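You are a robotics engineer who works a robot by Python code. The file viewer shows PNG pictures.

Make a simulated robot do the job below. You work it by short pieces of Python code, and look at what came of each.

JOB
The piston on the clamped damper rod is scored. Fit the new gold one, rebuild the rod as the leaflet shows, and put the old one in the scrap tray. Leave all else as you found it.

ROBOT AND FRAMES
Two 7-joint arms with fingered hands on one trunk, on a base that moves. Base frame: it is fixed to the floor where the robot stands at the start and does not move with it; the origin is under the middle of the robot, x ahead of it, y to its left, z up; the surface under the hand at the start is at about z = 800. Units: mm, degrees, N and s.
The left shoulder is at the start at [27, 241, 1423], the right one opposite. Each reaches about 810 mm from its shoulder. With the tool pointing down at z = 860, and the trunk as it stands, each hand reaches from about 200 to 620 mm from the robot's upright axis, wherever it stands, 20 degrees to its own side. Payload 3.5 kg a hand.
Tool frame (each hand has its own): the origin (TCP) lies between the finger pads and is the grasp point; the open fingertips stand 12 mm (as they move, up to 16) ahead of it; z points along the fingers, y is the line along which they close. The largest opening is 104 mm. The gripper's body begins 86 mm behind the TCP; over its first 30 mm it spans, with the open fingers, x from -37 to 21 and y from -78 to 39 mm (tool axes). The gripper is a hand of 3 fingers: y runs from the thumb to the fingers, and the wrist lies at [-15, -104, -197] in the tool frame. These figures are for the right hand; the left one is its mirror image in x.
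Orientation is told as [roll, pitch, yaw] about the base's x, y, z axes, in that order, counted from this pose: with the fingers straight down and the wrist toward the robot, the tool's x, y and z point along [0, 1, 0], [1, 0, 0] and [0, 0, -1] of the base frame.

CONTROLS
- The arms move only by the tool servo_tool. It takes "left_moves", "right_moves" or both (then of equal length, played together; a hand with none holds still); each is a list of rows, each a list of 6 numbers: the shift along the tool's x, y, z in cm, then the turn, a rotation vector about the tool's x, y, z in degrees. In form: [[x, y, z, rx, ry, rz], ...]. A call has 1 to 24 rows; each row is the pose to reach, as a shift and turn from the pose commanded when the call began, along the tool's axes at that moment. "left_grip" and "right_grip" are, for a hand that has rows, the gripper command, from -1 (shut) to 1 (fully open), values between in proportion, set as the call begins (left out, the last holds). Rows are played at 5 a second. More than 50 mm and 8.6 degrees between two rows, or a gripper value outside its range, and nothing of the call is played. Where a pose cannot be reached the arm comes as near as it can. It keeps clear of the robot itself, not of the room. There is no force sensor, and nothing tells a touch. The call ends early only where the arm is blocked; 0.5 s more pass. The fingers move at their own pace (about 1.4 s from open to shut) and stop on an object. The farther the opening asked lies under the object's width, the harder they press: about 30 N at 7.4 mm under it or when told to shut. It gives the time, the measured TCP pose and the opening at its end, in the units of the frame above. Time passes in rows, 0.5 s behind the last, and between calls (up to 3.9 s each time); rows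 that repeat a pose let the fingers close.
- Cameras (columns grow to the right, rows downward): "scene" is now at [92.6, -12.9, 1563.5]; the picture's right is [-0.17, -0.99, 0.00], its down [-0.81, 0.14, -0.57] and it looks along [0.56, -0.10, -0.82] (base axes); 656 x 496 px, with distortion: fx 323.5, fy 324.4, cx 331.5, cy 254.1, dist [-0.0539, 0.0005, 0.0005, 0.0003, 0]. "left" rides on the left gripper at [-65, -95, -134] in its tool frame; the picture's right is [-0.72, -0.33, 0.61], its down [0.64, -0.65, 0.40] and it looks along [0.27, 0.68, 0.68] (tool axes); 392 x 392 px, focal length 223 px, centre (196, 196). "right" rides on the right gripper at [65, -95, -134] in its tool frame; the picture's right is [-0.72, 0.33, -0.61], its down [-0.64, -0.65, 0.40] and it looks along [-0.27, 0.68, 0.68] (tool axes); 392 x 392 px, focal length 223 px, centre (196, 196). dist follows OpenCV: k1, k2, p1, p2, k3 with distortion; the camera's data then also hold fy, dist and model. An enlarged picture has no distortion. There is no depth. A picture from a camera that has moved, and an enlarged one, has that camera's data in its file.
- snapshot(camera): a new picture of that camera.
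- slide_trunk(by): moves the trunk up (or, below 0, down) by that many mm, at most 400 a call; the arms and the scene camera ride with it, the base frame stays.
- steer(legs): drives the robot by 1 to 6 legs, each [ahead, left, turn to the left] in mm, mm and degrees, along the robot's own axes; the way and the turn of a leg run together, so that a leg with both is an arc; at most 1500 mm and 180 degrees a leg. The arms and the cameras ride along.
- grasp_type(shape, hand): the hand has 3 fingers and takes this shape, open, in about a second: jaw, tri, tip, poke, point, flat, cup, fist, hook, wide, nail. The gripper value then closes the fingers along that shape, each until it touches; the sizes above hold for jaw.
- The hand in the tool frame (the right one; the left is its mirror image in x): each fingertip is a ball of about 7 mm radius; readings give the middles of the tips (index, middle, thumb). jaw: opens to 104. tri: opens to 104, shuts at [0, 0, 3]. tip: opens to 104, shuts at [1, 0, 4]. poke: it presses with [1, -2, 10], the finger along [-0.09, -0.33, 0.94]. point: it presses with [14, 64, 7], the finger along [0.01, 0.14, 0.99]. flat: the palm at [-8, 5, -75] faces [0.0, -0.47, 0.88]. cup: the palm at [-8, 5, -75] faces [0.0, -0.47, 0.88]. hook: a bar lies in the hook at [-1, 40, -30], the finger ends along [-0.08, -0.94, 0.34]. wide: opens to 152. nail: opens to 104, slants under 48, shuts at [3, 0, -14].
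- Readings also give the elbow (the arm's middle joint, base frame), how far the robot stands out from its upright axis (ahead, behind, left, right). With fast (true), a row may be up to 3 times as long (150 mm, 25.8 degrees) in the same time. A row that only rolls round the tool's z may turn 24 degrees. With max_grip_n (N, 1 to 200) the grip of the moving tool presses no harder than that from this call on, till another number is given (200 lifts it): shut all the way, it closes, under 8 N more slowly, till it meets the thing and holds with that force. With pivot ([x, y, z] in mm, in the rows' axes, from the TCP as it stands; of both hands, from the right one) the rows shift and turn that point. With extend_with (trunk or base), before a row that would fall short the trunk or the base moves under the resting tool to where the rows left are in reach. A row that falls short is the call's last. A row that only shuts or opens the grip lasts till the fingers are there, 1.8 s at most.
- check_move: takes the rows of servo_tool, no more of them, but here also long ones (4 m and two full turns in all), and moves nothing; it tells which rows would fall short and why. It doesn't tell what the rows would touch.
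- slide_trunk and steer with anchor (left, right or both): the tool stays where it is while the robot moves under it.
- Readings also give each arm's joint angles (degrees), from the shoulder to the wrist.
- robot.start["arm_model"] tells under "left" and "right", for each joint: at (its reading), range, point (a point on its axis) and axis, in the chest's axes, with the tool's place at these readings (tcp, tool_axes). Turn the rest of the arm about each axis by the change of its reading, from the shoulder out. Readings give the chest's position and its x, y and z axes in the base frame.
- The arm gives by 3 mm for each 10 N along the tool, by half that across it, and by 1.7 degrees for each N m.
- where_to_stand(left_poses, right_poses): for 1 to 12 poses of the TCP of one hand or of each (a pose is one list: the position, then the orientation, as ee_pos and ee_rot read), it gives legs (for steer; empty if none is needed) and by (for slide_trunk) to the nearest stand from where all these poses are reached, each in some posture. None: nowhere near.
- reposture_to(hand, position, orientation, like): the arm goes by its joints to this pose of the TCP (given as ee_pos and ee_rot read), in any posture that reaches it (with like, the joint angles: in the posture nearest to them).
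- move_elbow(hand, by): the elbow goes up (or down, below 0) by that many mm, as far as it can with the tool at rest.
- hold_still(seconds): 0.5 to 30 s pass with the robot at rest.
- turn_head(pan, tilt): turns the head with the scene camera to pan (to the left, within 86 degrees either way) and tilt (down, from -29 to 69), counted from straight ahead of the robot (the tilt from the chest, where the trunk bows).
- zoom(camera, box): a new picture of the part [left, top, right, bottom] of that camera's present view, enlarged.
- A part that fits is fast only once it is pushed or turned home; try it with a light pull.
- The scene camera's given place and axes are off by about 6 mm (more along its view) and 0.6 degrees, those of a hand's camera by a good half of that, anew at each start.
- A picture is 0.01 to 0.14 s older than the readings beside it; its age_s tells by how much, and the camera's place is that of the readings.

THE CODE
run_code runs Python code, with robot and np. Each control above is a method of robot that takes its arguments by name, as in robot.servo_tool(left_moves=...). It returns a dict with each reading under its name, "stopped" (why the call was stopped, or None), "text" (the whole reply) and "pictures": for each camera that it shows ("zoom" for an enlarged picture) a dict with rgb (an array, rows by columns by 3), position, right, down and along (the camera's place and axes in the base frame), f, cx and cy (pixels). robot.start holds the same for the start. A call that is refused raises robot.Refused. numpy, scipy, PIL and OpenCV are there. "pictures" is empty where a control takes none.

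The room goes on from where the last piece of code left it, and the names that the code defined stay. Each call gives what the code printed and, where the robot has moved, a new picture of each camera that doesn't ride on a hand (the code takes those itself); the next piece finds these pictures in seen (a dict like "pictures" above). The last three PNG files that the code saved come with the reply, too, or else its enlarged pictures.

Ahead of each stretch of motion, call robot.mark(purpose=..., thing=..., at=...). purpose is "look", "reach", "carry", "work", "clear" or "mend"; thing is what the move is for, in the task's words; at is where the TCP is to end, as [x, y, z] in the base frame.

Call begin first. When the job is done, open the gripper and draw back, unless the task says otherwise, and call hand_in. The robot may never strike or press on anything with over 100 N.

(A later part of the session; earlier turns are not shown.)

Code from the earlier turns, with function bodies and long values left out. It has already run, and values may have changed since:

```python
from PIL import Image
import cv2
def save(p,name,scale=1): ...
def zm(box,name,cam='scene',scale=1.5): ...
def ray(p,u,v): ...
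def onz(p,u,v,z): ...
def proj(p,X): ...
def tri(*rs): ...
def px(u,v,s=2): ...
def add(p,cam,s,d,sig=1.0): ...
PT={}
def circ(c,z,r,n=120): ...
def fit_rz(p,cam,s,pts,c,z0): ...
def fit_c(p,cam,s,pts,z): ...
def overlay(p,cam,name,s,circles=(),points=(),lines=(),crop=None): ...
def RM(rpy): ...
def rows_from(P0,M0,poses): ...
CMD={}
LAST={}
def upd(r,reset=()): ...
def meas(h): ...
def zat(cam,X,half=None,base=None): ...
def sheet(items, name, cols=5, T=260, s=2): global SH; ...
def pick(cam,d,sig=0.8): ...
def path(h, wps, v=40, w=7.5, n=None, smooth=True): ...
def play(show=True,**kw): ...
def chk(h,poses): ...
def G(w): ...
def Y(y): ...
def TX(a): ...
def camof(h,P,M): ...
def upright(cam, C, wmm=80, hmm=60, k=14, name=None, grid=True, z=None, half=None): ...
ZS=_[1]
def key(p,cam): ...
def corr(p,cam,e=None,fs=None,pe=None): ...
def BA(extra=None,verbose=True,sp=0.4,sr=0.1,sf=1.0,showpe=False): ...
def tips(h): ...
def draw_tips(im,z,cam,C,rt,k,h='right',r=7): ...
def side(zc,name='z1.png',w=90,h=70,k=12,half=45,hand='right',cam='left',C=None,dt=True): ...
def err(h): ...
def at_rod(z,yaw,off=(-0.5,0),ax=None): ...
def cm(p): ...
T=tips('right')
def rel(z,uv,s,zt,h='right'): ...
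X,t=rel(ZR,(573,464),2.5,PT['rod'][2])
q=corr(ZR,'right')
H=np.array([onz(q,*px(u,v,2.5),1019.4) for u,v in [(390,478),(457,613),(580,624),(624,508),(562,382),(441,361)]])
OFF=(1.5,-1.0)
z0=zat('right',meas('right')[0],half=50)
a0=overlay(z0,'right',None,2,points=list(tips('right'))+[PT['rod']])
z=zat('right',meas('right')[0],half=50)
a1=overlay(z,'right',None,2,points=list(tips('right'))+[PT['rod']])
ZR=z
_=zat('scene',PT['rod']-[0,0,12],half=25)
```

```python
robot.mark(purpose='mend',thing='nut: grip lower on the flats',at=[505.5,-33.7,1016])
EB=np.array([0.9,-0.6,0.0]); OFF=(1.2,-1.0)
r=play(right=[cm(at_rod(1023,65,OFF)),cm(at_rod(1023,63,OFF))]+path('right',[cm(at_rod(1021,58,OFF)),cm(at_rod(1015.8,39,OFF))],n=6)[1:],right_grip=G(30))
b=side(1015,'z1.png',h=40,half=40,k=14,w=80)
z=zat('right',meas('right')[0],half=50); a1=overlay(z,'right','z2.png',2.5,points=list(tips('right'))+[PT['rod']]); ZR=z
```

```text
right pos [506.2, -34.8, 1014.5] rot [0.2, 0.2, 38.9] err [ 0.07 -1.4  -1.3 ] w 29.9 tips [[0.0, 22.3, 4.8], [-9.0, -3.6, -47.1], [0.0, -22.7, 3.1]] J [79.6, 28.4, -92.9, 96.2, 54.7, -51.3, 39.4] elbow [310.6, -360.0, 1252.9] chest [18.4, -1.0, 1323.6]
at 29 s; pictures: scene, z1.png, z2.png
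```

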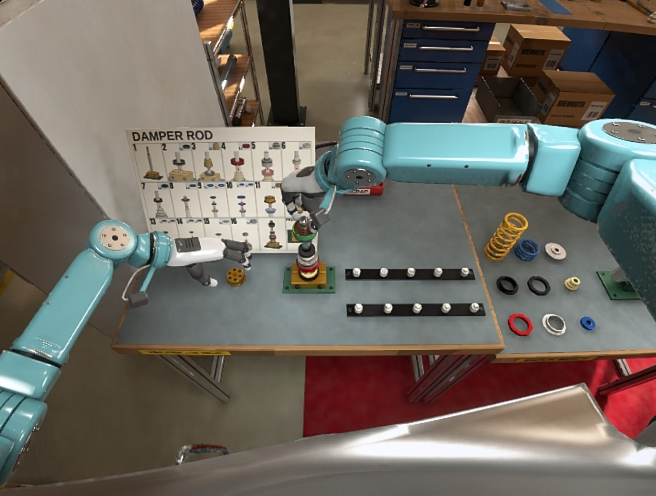

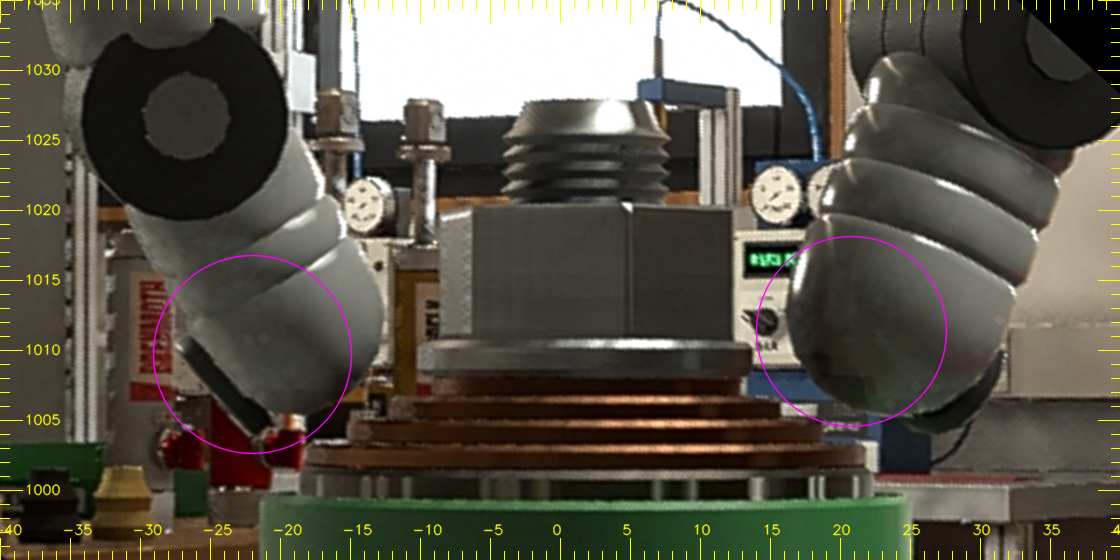

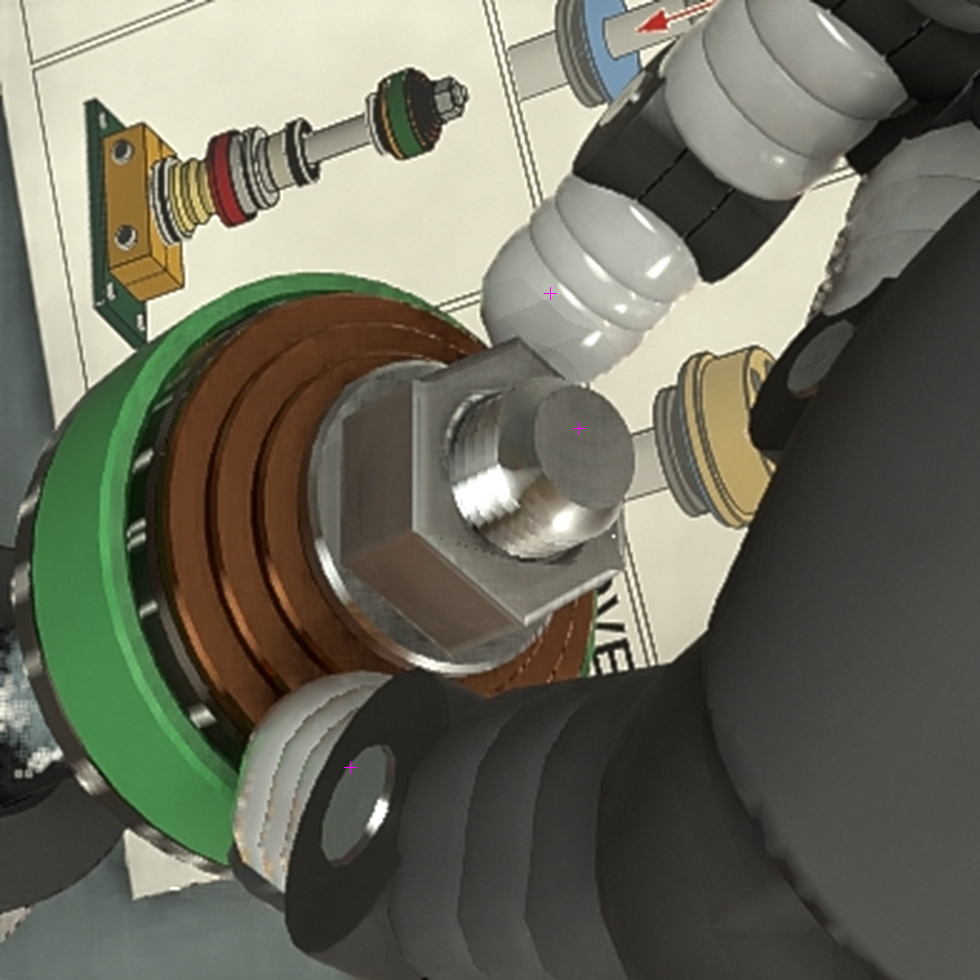

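```python
for zt in (1026.1,1027.1,1028.1):
    X,t=rel(ZR,(585,447),2.5,zt); print(X,t)
print(CMD['right'][0])
```

```text
[ 506.08  -34.8  1026.1 ] [  0.11  -0.13 -11.6 ]
[ 505.18  -34.87 1027.1 ] [  0.63  -0.88 -12.59]
[ 504.28  -34.93 1028.1 ] [  1.15  -1.63 -13.59]
[ 506.13  -33.4  1015.8 ]
at 29 s; pictures: none, as the robot has not moved
```

```python
EB=np.array([0.4,-0.3,-2.1]); OFF=(1.2,-1.0)
robot.mark(purpose='work',thing='nut: unscrew',at=[505.5,-33.7,1016])
p=cm(at_rod(1015.8,39,OFF)); print(p[0]-CMD['right'][0])
r=play(right=[p]*6,right_grip=-1,max_grip_n=16)
a=side(1015,None,h=36,half=40,k=14,w=80)
if abs(r['right_ee_pos'][2]-1016.3)<1.6:
    r=play(right=path('right',[cm(at_rod(1015.8,60,OFF))],w=6))
b=side(1015,None,h=36,half=40,k=14,w=80); Image.fromarray(np.vstack([a,b])).save('z1.png')
z=zat('right',meas('right')[0],half=50); a1=overlay(z,'right','z2.png',2,points=list(tips('right'))+[PT['rod']]); ZR=z
_=zat('scene',PT['rod']-[0,0,12],half=25); save(_,'z3.png',1.5)
```

```text
[ 0.5 -0.3  2.1]
right pos [506.4, -35.4, 1019.2] rot [0.1, 0.1, 38.9] err [-0.23 -1.7   1.3 ] w 11.3 tips [[0.6, 10.0, 3.3], [-7.8, -3.2, -52.6], [1.8, -11.1, 1.8]] J [80.1, 28.5, -92.6, 96.2, 55.4, -51.7, 39.0] elbow [310.5, -359.9, 1261.2] chest [17.9, -1.2, 1323.7]
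at 31 s; pictures: scene, z1.png, z2.png, z3.png
```

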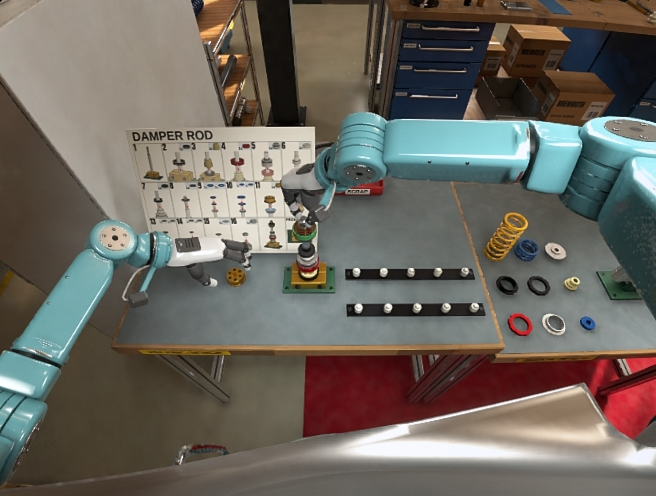

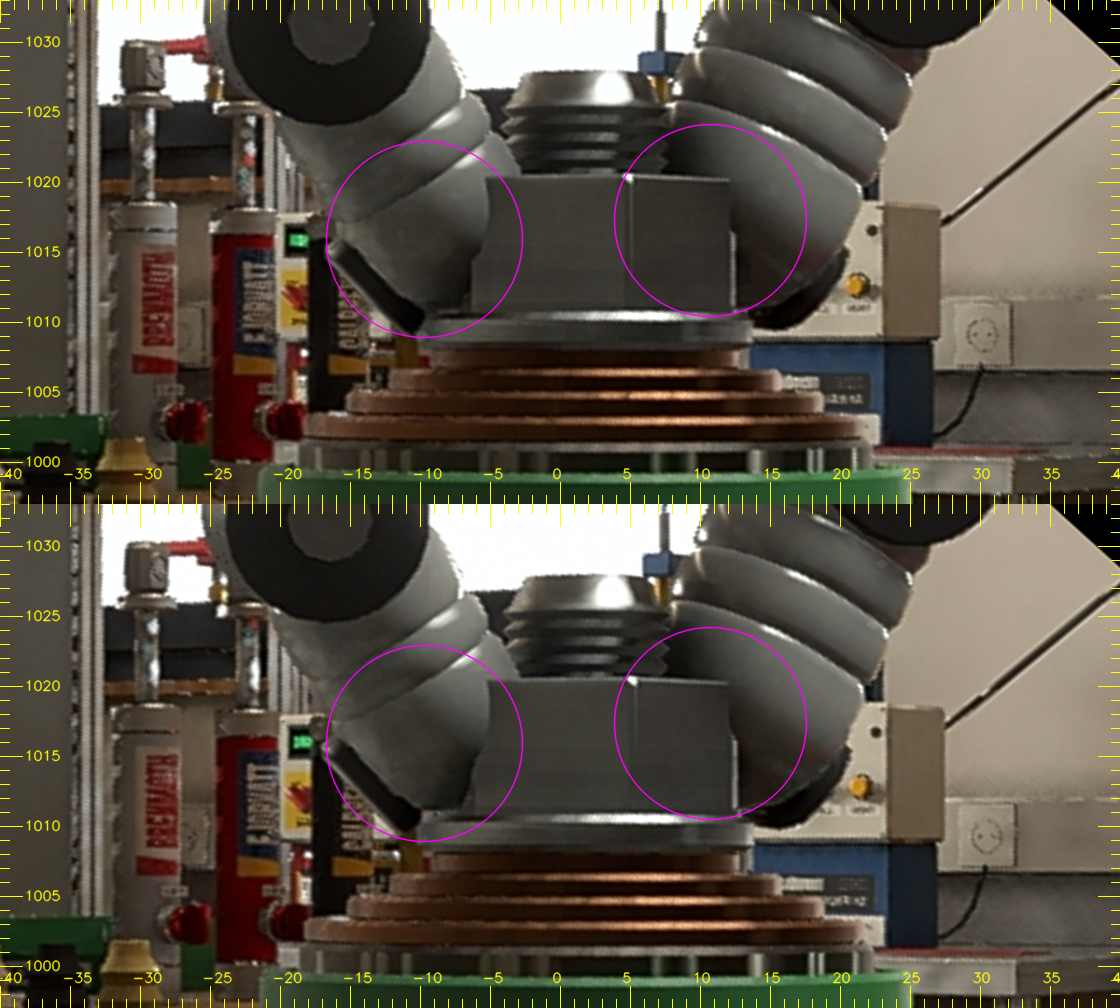

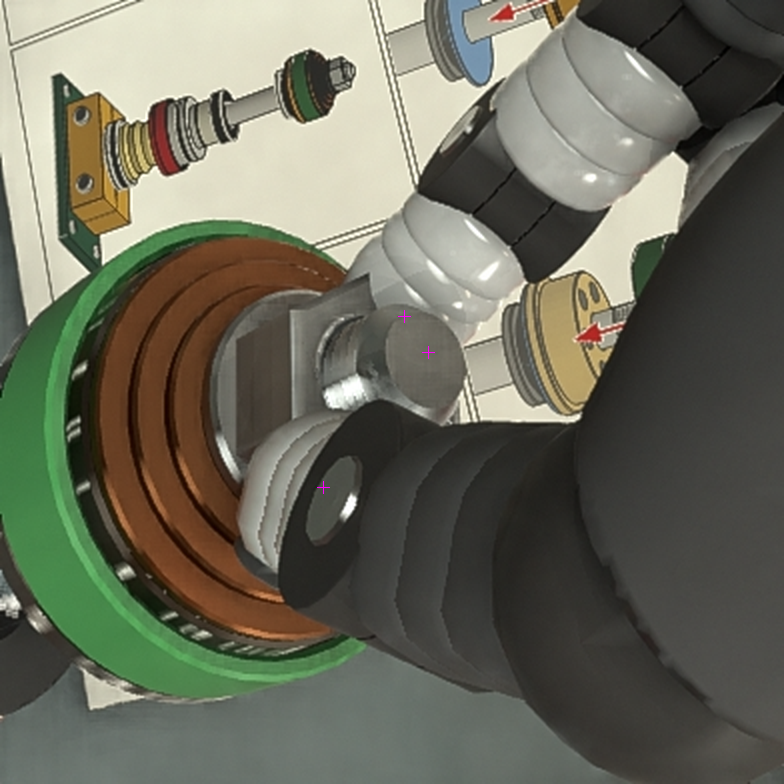

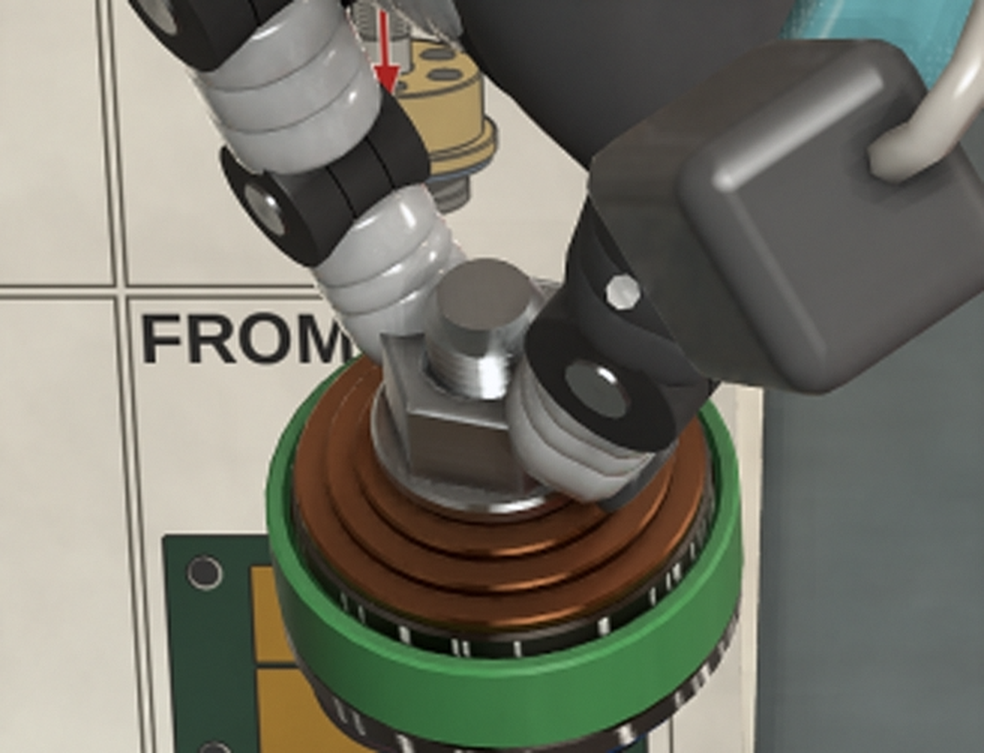

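```python
EB=np.array([0.2,-0.9,0.0])
r=play(right=[cm(at_rod(1015.8,41,OFF)),cm(at_rod(1015.5,47,OFF)),cm(at_rod(1015.5,54,OFF)),cm(at_rod(1015.5,61,OFF))])
b=side(1015,'z1.png',h=36,half=40,k=14,w=80)
z=zat('right',meas('right')[0],half=50); a1=overlay(z,'right','z2.png',2,points=list(tips('right'))+[PT['rod']]); ZR=z
_=zat('scene',PT['rod']-[0,0,12],half=25); save(_,'z3.png',1.5)
```

```text
right pos [510.1, -35.2, 1019.9] rot [0.0, -0.5, 60.2] err [ 3.27 -2.69  4.4 ] w 9.0 tips [[5.6, 10.0, 4.0], [-9.4, -2.8, -59.7], [5.1, -12.4, 2.9]] J [81.6, 28.5, -94.0, 88.1, 79.6, -42.8, 0.9] elbow [312.8, -359.5, 1267.0] chest [18.8, -0.6, 1324.8]
at 32 s; pictures: scene, z1.png, z2.png, z3.png
```

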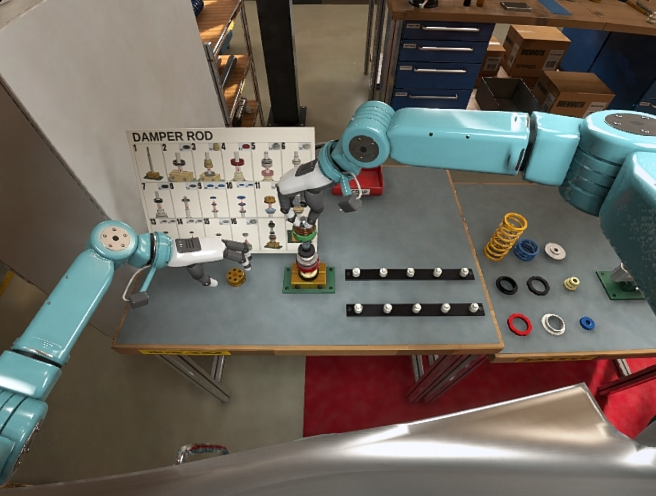

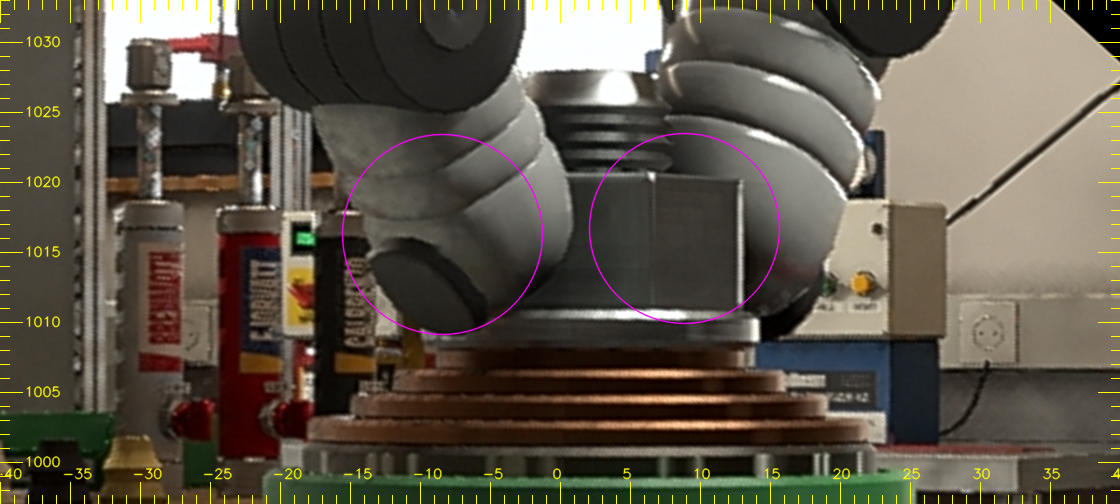

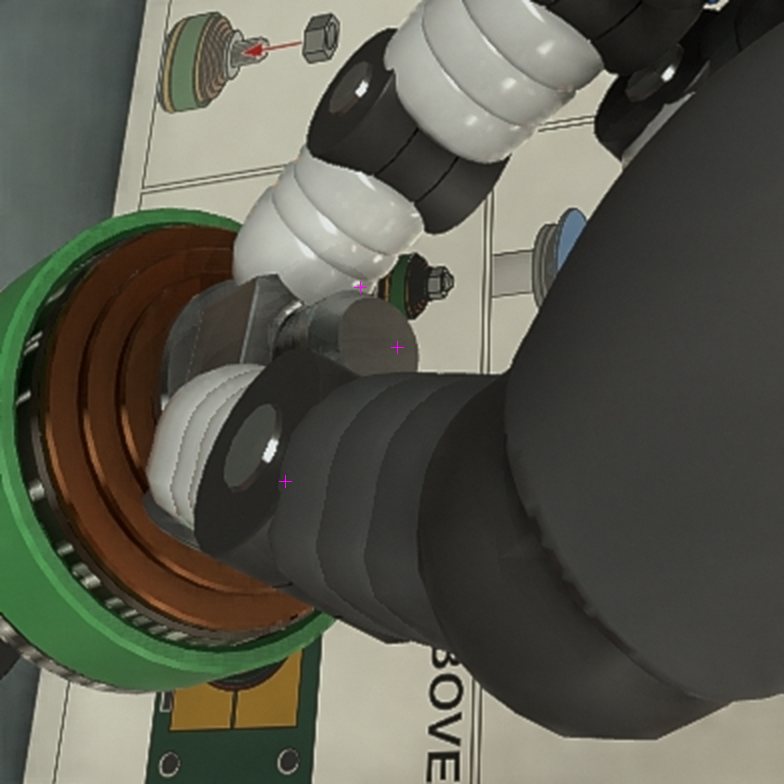

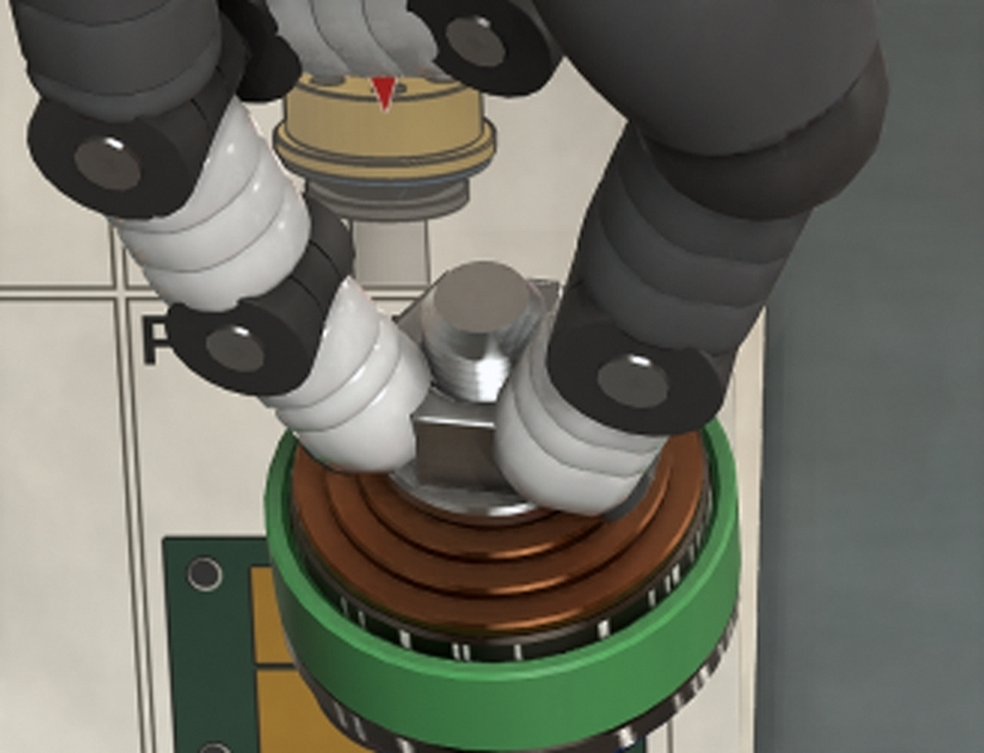

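```python
r=robot.snapshot(camera='right'); print(r['text']); print(r.keys()); print(LAST['clock'])
for p in (ZR,r['pictures']['right']): print(p['position'],p['along'])
print(camof('right',*meas('right'))['position'])
z=zat('scene',PT['rod']-[0,0,12],half=25); save(z,'z3.png',1.5)
```

```text
taken
dict_keys(['stopped', 'text', 'taken', 'pictures'])
31.8
[ 402.3  -84.8 1153. ] [ 0.57  0.47 -0.68]
[ 402.3  -84.8 1153. ] [ 0.57  0.47 -0.68]
[ 405.9   -86.35 1153.07]
at 32 s; pictures: z3.png
```

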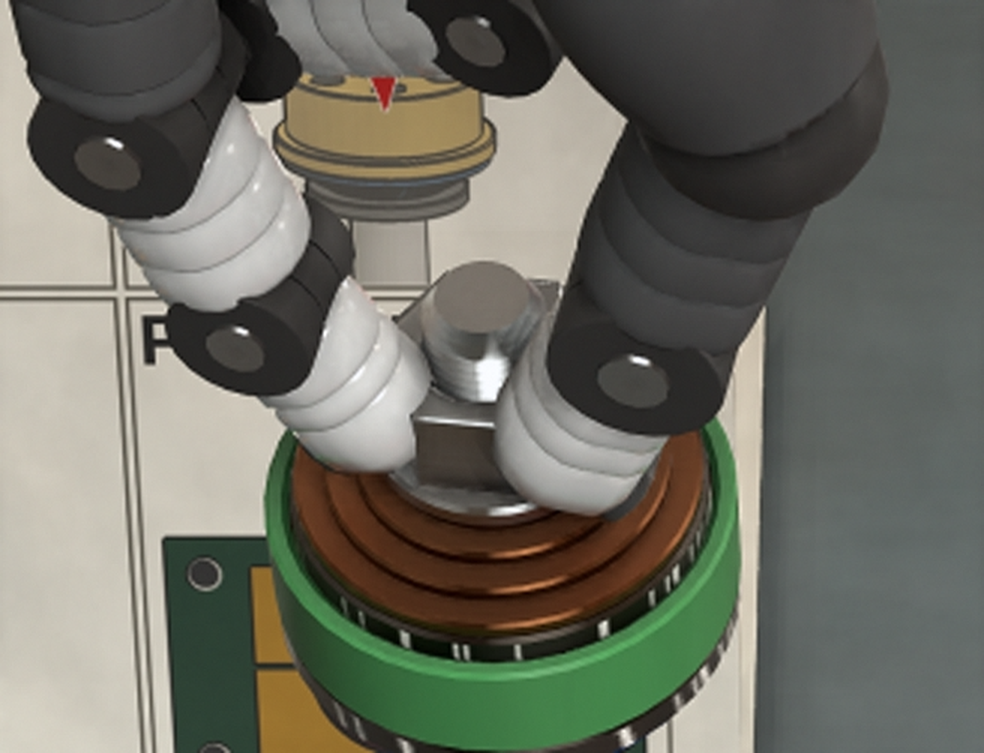

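```python
def roll(z0,z1,y0,y1,step=15,off=None,ease=True):
    off=OFF if off is None else off
    n=int(np.ceil(abs(y1-y0)/step))+(1 if ease else 0)
    w=np.ones(n); 
    if ease and n>2: w[0]=w[-1]=0.5
    u=np.cumsum(w)/w.sum()
    return [cm(at_rod(z0+(z1-z0)*s,y0+(y1-y0)*s,off)) for s in u]
def now(h):
    # pose of the hand at rest, from its camera's data
    p=robot.snapshot(camera=h)['pictures'][h]; c=camof(h,np.zeros(3),np.eye(3))
    A=np.stack([c['right'],c['down'],c['along']],1); B=np.stack([p['right'],p['down'],p['along']],1)
    U,_,Vt=np.linalg.svd(B@A.T); M=U@Vt; return p['position']-M@c['position'],M
OFF=(2.0,-0.7); EB=np.array([0.2,-0.9,-0.8])
robot.mark(purpose='work',thing='nut: swing back for the next stroke',at=[505.5,-33.7,1016])
r=play(right=[cm(at_rod(1017,61,OFF))]*2+roll(1017,1016,61,-15,8),right_grip=G(30))
print(now('right')[0]-CMD['right'][0])
b=side(1015,'z1.png',h=36,half=40,k=14,w=80)
z=zat('right',meas('right')[0],half=50); a1=overlay(z,'right','z2.png',2.5,points=list(tips('right'))+[PT['rod']]); ZR=z
```

```text
right pos [504.9, -35.9, 1016.1] rot [0.1, 0.3, -15.0] err [-0.56 -0.99 -0.7 ] w 30.5 tips [[-0.2, 23.2, 3.9], [-8.7, -3.4, -47.7], [0.0, -23.5, 3.1]] J [76.4, 15.2, -90.2, 94.5, 37.0, -90.2, 95.8] elbow [325.3, -294.1, 1238.5] chest [19.3, 0.3, 1322.8]
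[-0.49 -1.88 -1.66]
at 35 s; pictures: scene, z1.png, z2.png
```

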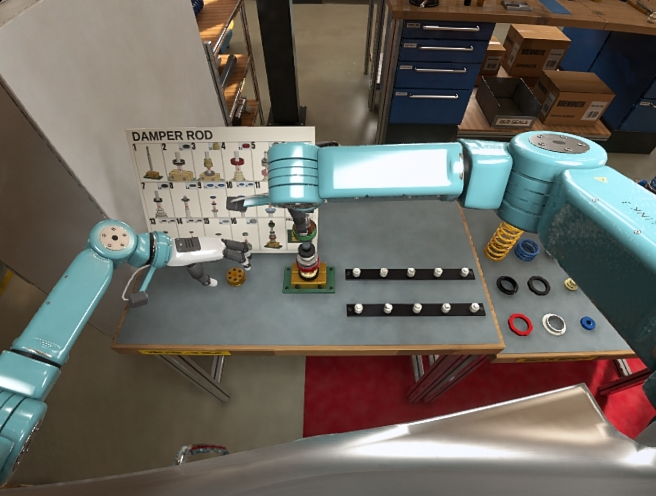

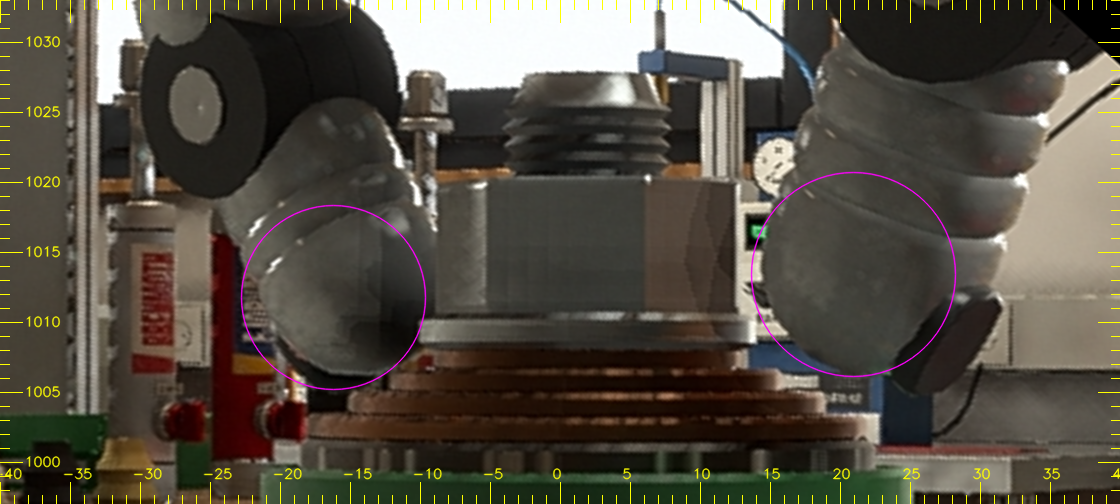

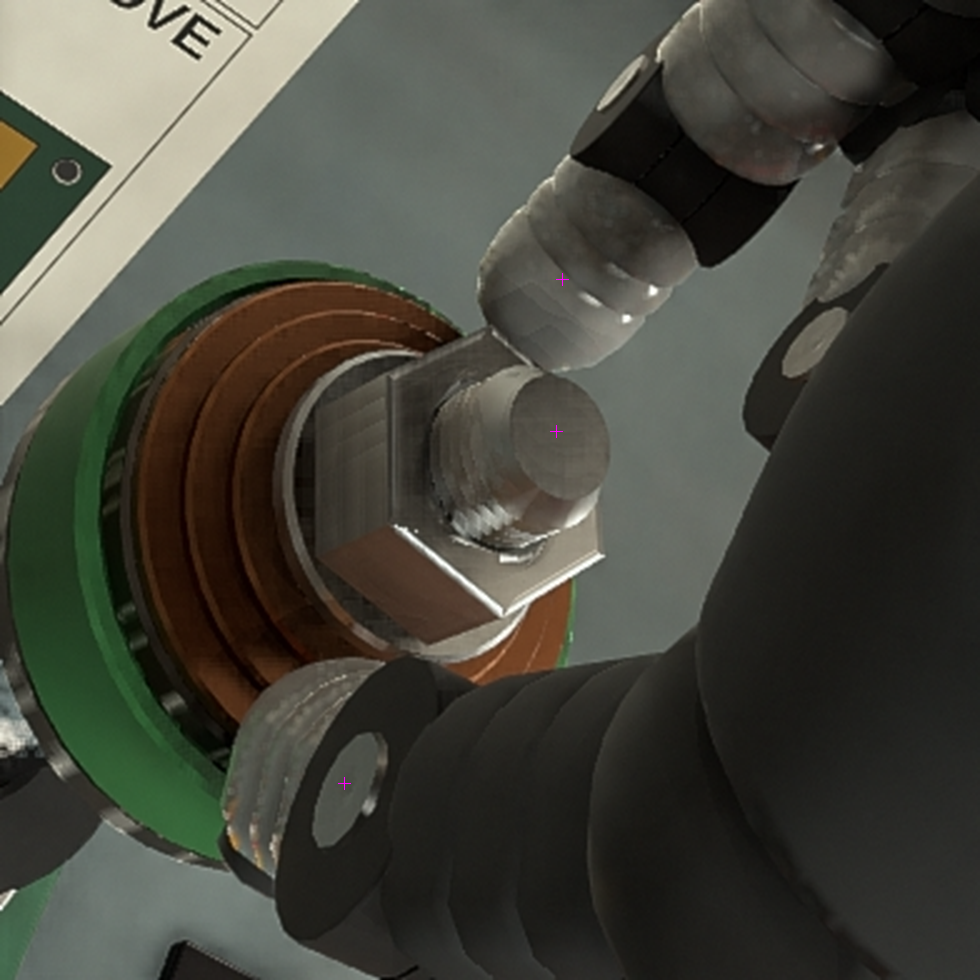

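```python
EB=np.array([0.0,-1.3,-1.2])
robot.mark(purpose='work',thing='nut: unscrew',at=[505.5,-33.7,1016.2])
p=cm(at_rod(1016.2,-15,OFF))
ps=[p]*3+roll(1016.2,1016.2,-15,75,15)
try: r=play(right=ps,right_grip=G(11),max_grip_n=200)
except robot.Refused as e:
    print('refused',e); r=play(right=ps,right_grip=G(11),max_grip_n=200,fast=True)
print(now('right')[0]-CMD['right'][0])
b=side(1015,'z1.png',h=36,half=40,k=14,w=80)
z=zat('right',meas('right')[0],half=50); a1=overlay(z,'right','z2.png',2,points=list(tips('right'))+[PT['rod']]); ZR=z
_=zat('scene',PT['rod']-[0,0,12],half=25); save(_,'z3.png',1.5)
```

```text
right pos [512.3, -32.7, 1017.3] rot [-0.2, -0.2, 74.8] err [ 4.69 -0.46 -0.1 ] w 8.6 tips [[1.5, 10.1, 4.2], [-9.3, -2.7, -55.9], [-2.3, -12.3, 2.6]] J [80.6, 25.8, -91.5, 79.5, 96.6, -47.0, -27.9] elbow [313.4, -346.0, 1263.5] chest [20.1, -0.0, 1324.5]
[ 4.5  -2.74  0.99]
at 38 s; pictures: scene, z1.png, z2.png, z3.png
```

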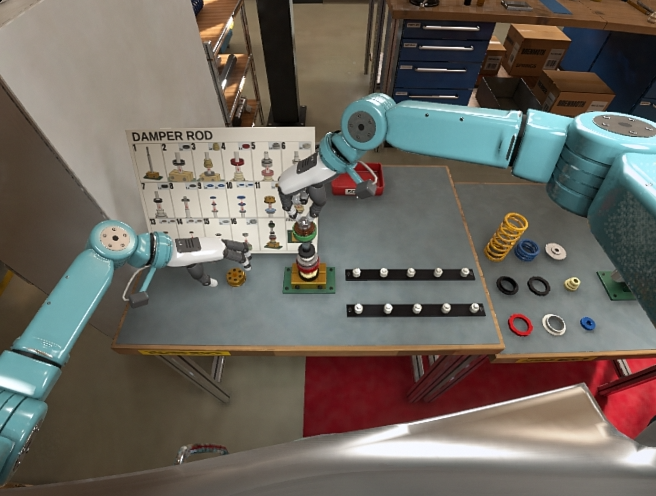

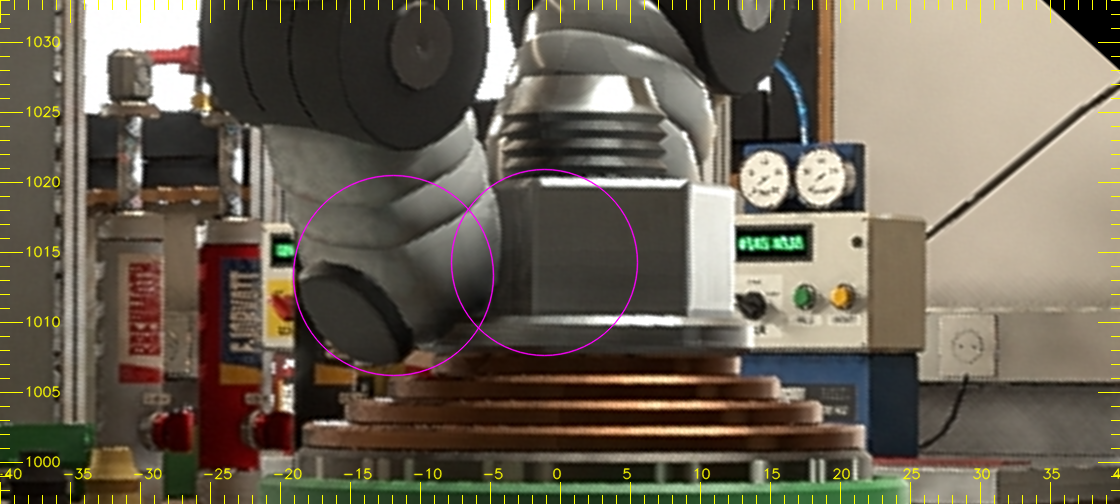

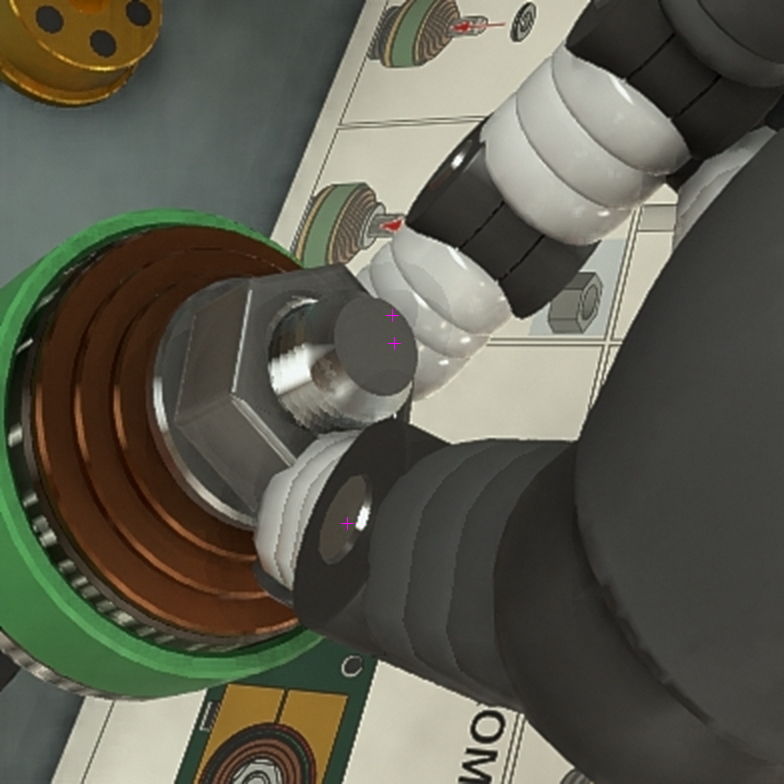

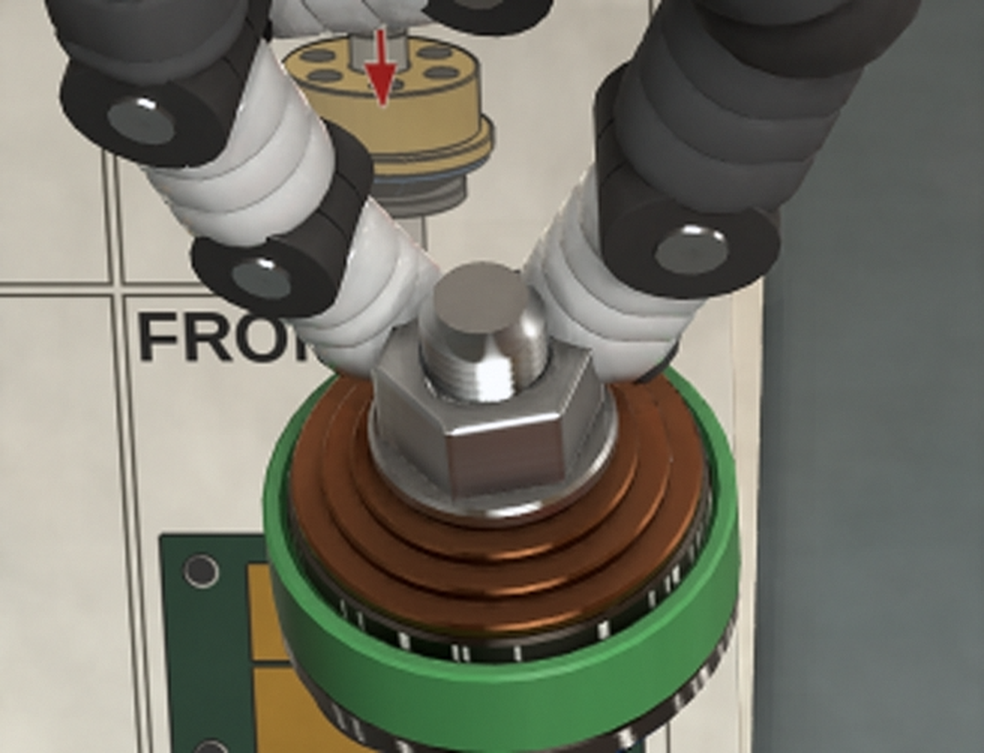

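```python
OFF=(0.6,-0.7); EB=np.array([-0.3,-1.5,-1.4])
robot.mark(purpose='work',thing='nut: swing back for the next stroke',at=[505.5,-33.7,1016])
r=play(right=[cm(at_rod(1016.5,75,OFF))]*2+roll(1016.5,1016.3,75,2.5,12),right_grip=G(29))
print(now('right')[0]-CMD['right'][0])
b=side(1015,None,h=36,half=33,k=14,w=80); ZL=zat('left',[*PT['rod'][:2],1012])
i0=upright('left',[*PT['rod'][:2],1015],40,30,28,z=ZS)[0]; i1=upright('left',[*PT['rod'][:2],1015],40,30,28,z=ZL)[0]
Image.fromarray(b).save('z1.png'); Image.fromarray(np.vstack([i0[100:-100],i1[100:-100]])).save('z3.png')
z=zat('right',meas('right')[0],half=50); a1=overlay(z,'right','z2.png',2.5,points=list(tips('right'))+[PT['rod']]); ZR=z
```

```text
right pos [507.5, -33.2, 1016.3] rot [-0.1, 0.2, 2.2] err [ 0.97 -0.43 -1.4 ] w 28.3 tips [[-0.4, 21.3, 3.4], [-8.6, -4.4, -47.4], [-0.1, -22.9, 3.6]] J [80.1, 20.2, -94.4, 98.1, 39.9, -76.7, 83.6] elbow [323.4, -318.2, 1253.2] chest [19.7, -0.6, 1324.1]
[ 0.21 -1.56 -0.56]
at 41 s; pictures: scene, z1.png, z3.png, z2.png
```

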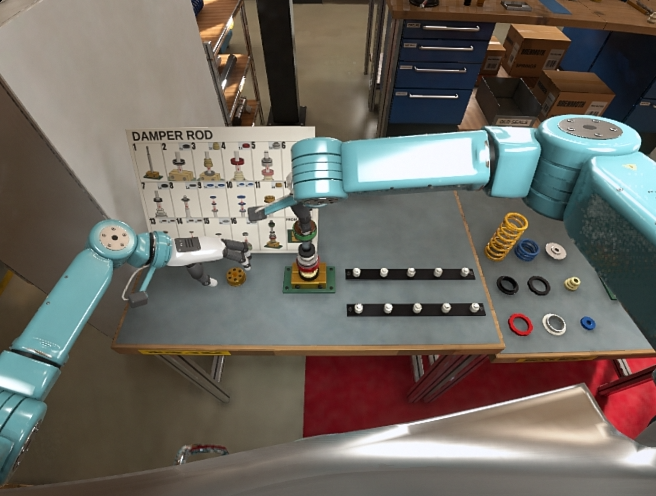

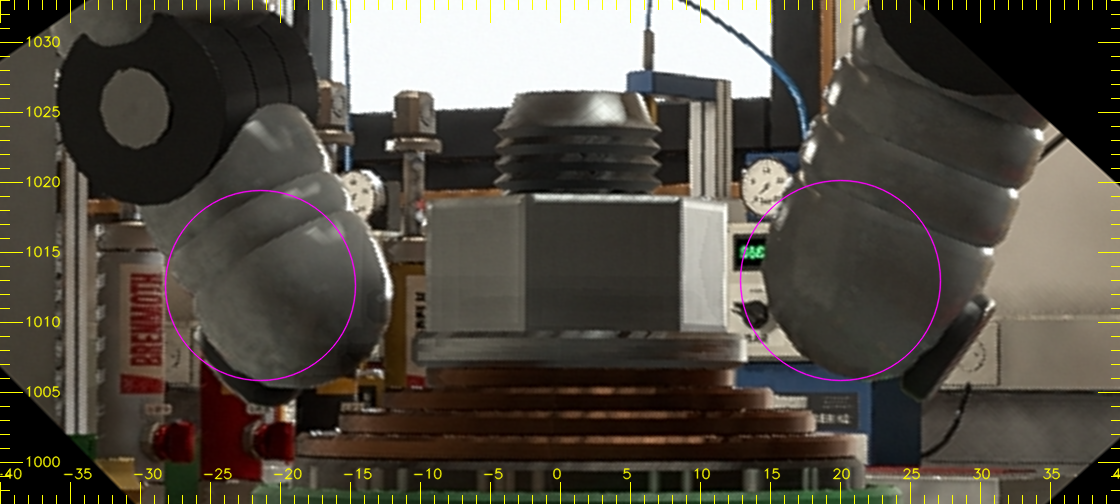

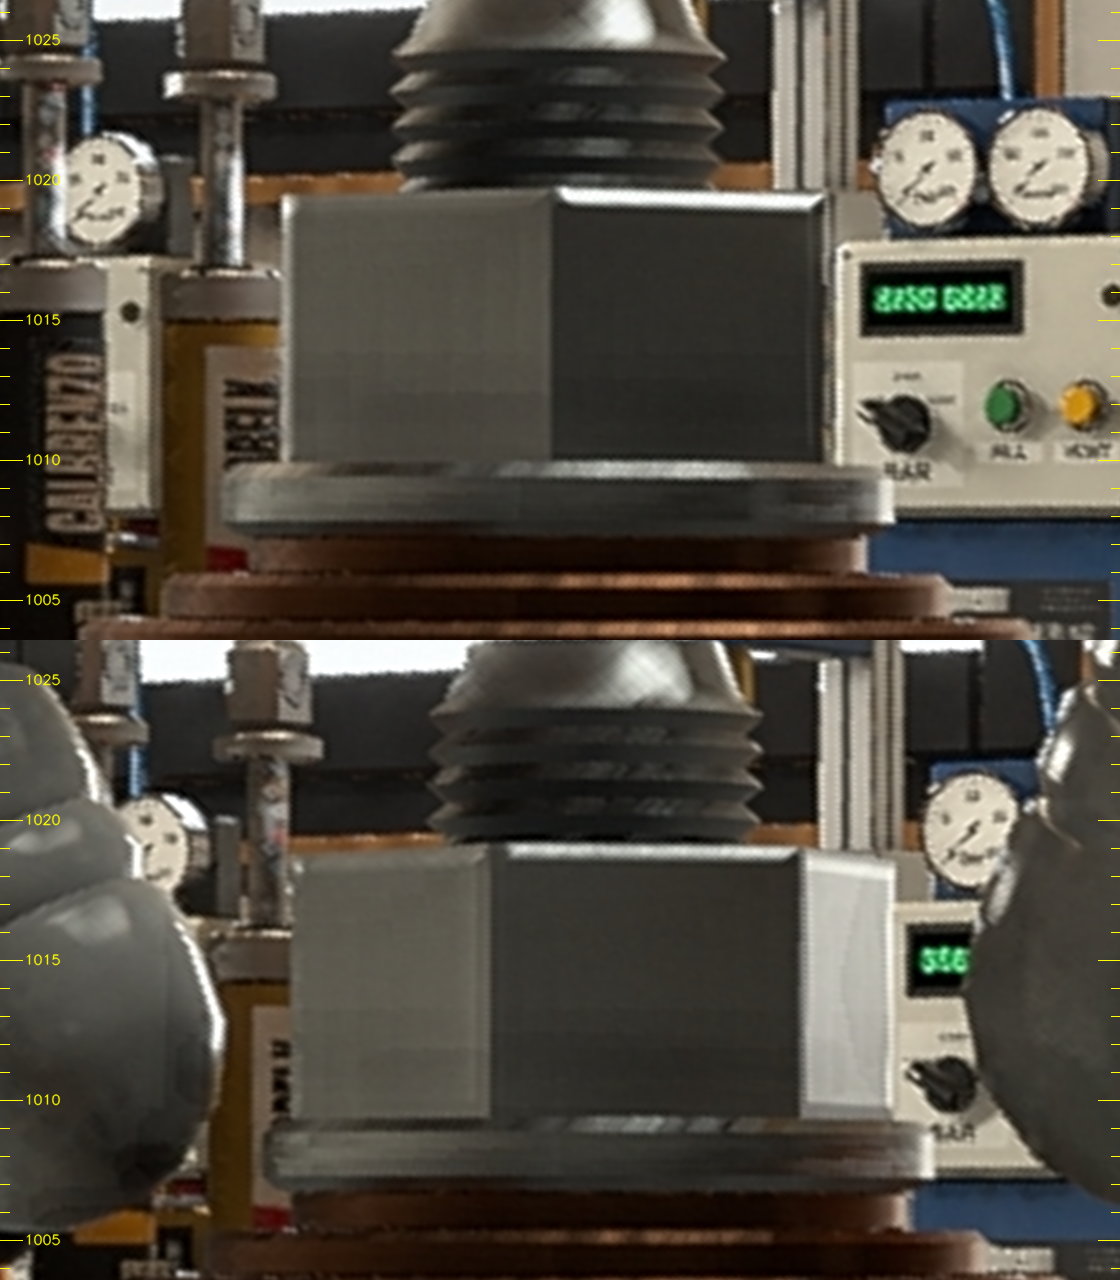

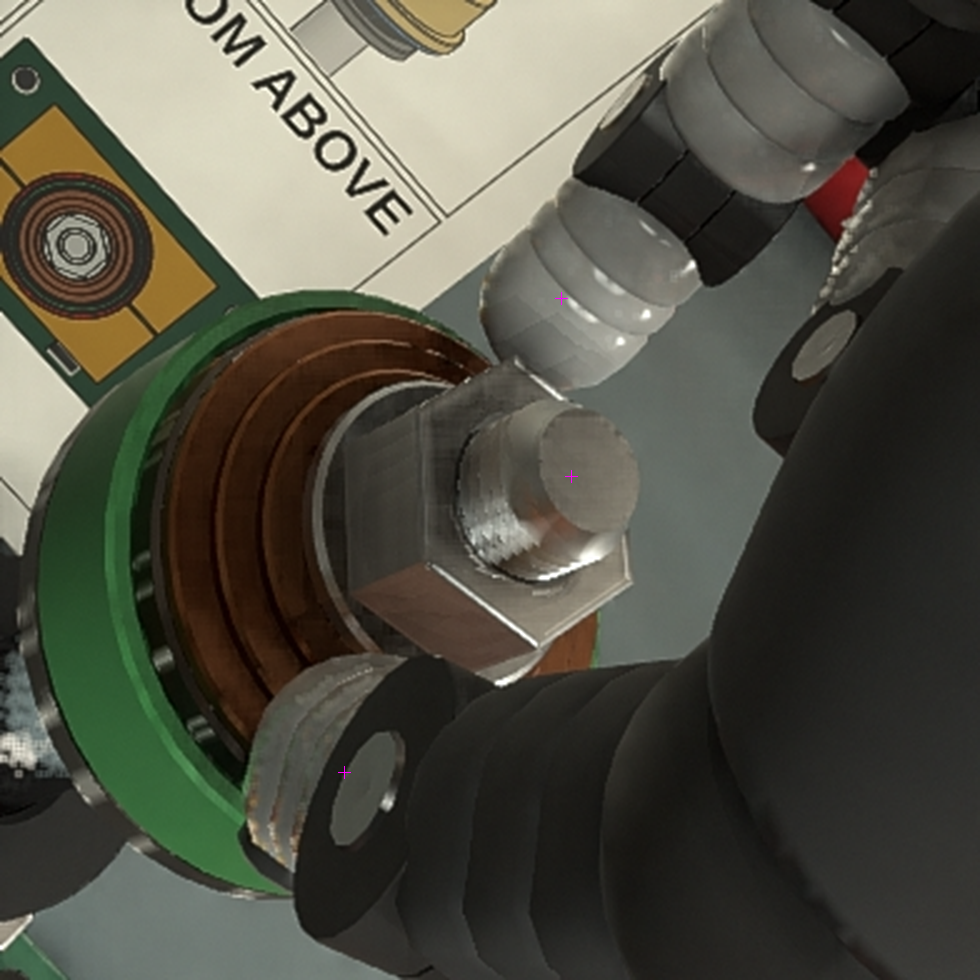

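```python
print(rel(ZR,(588,468),2.5,1027.1)[1], now('right')[0])
EB=np.array([0.3,-0.4,-1.0]); OFF=(0.8,-0.7)
robot.mark(purpose='work',thing='nut: unscrew',at=[505.5,-33.7,1016.2])
def strip():
    a=upright('left',[*PT['rod'][:2],1016],50,28,9,grid=False)[0]
    z=zat('right',now('right')[0],half=40); b=cv2.resize(z['rgb'],(252,252))
    c=zat('scene',PT['rod']-[0,0,10],half=18)['rgb']; c=cv2.resize(c,(329,252))
    return np.hstack([a,b,c])
S=[]
r=play(right=[cm(at_rod(1016.2,2.5,OFF))]*4,right_grip=-1,max_grip_n=12); S.append(strip()); print(now('right')[0])
for y in (12,21,30):
    r=play(right=roll(1016.2,1016.2,y-9,y,5,ease=False)); S.append(strip()); print(LAST['clock'],now('right')[0])
Image.fromarray(np.vstack(S)).resize((1340,1310)).save('z1.png')
```

```text
[ -1.23  -0.72 -10.8 ] [ 506.74  -34.33 1017.14]
right pos [505.5, -34.0, 1019.4] rot [0.0, -0.1, 2.3] err [-0.43  0.07  2.2 ] w 14.6 tips [[0.9, 10.7, 3.2], [-8.3, -2.5, -50.2], [0.2, -13.2, 2.5]] J [80.2, 20.4, -94.2, 98.5, 39.7, -76.8, 83.6] elbow [324.4, -318.3, 1255.7] chest [19.5, -0.8, 1324.2]
[ 506.87  -35.27 1020.32]
right pos [507.1, -35.1, 1019.9] rot [0.0, -0.5, 11.9] err [ 1.05 -1.16  2.7 ] w 12.7 tips [[1.7, 9.3, 3.4], [-8.8, -1.8, -57.1], [0.9, -13.4, 1.6]] J [81.6, 23.3, -95.7, 99.6, 41.3, -68.9, 75.4] elbow [321.2, -334.2, 1259.7] chest [19.2, -0.8, 1324.1]
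42.8 [ 507.21  -35.28 1020.51]
right pos [507.5, -35.6, 1020.0] rot [0.0, -0.2, 20.9] err [ 1.36 -1.8   2.8 ] w 11.3 tips [[0.7, 10.1, 4.6], [-7.4, -1.3, -58.1], [0.9, -13.4, 1.6]] J [82.1, 25.5, -95.9, 99.2, 44.8, -61.8, 65.2] elbow [319.2, -343.9, 1264.5] chest [18.5, -0.7, 1322.4]
43.8 [ 507.38  -36.8  1020.85]
right pos [505.7, -33.3, 1018.5] rot [-0.1, -0.3, 29.9] err [-0.51  0.34  1.3 ] w 11.0 tips [[1.7, 10.2, 4.3], [-7.4, -1.3, -58.1], [1.1, -11.8, 2.6]] J [82.6, 27.1, -96.5, 98.5, 48.9, -55.3, 54.9] elbow [317.2, -350.1, 1269.6] chest [18.9, -0.3, 1322.3]
44.7 [ 506.55  -34.48 1020.71]
at 45 s; pictures: scene, z1.png
```

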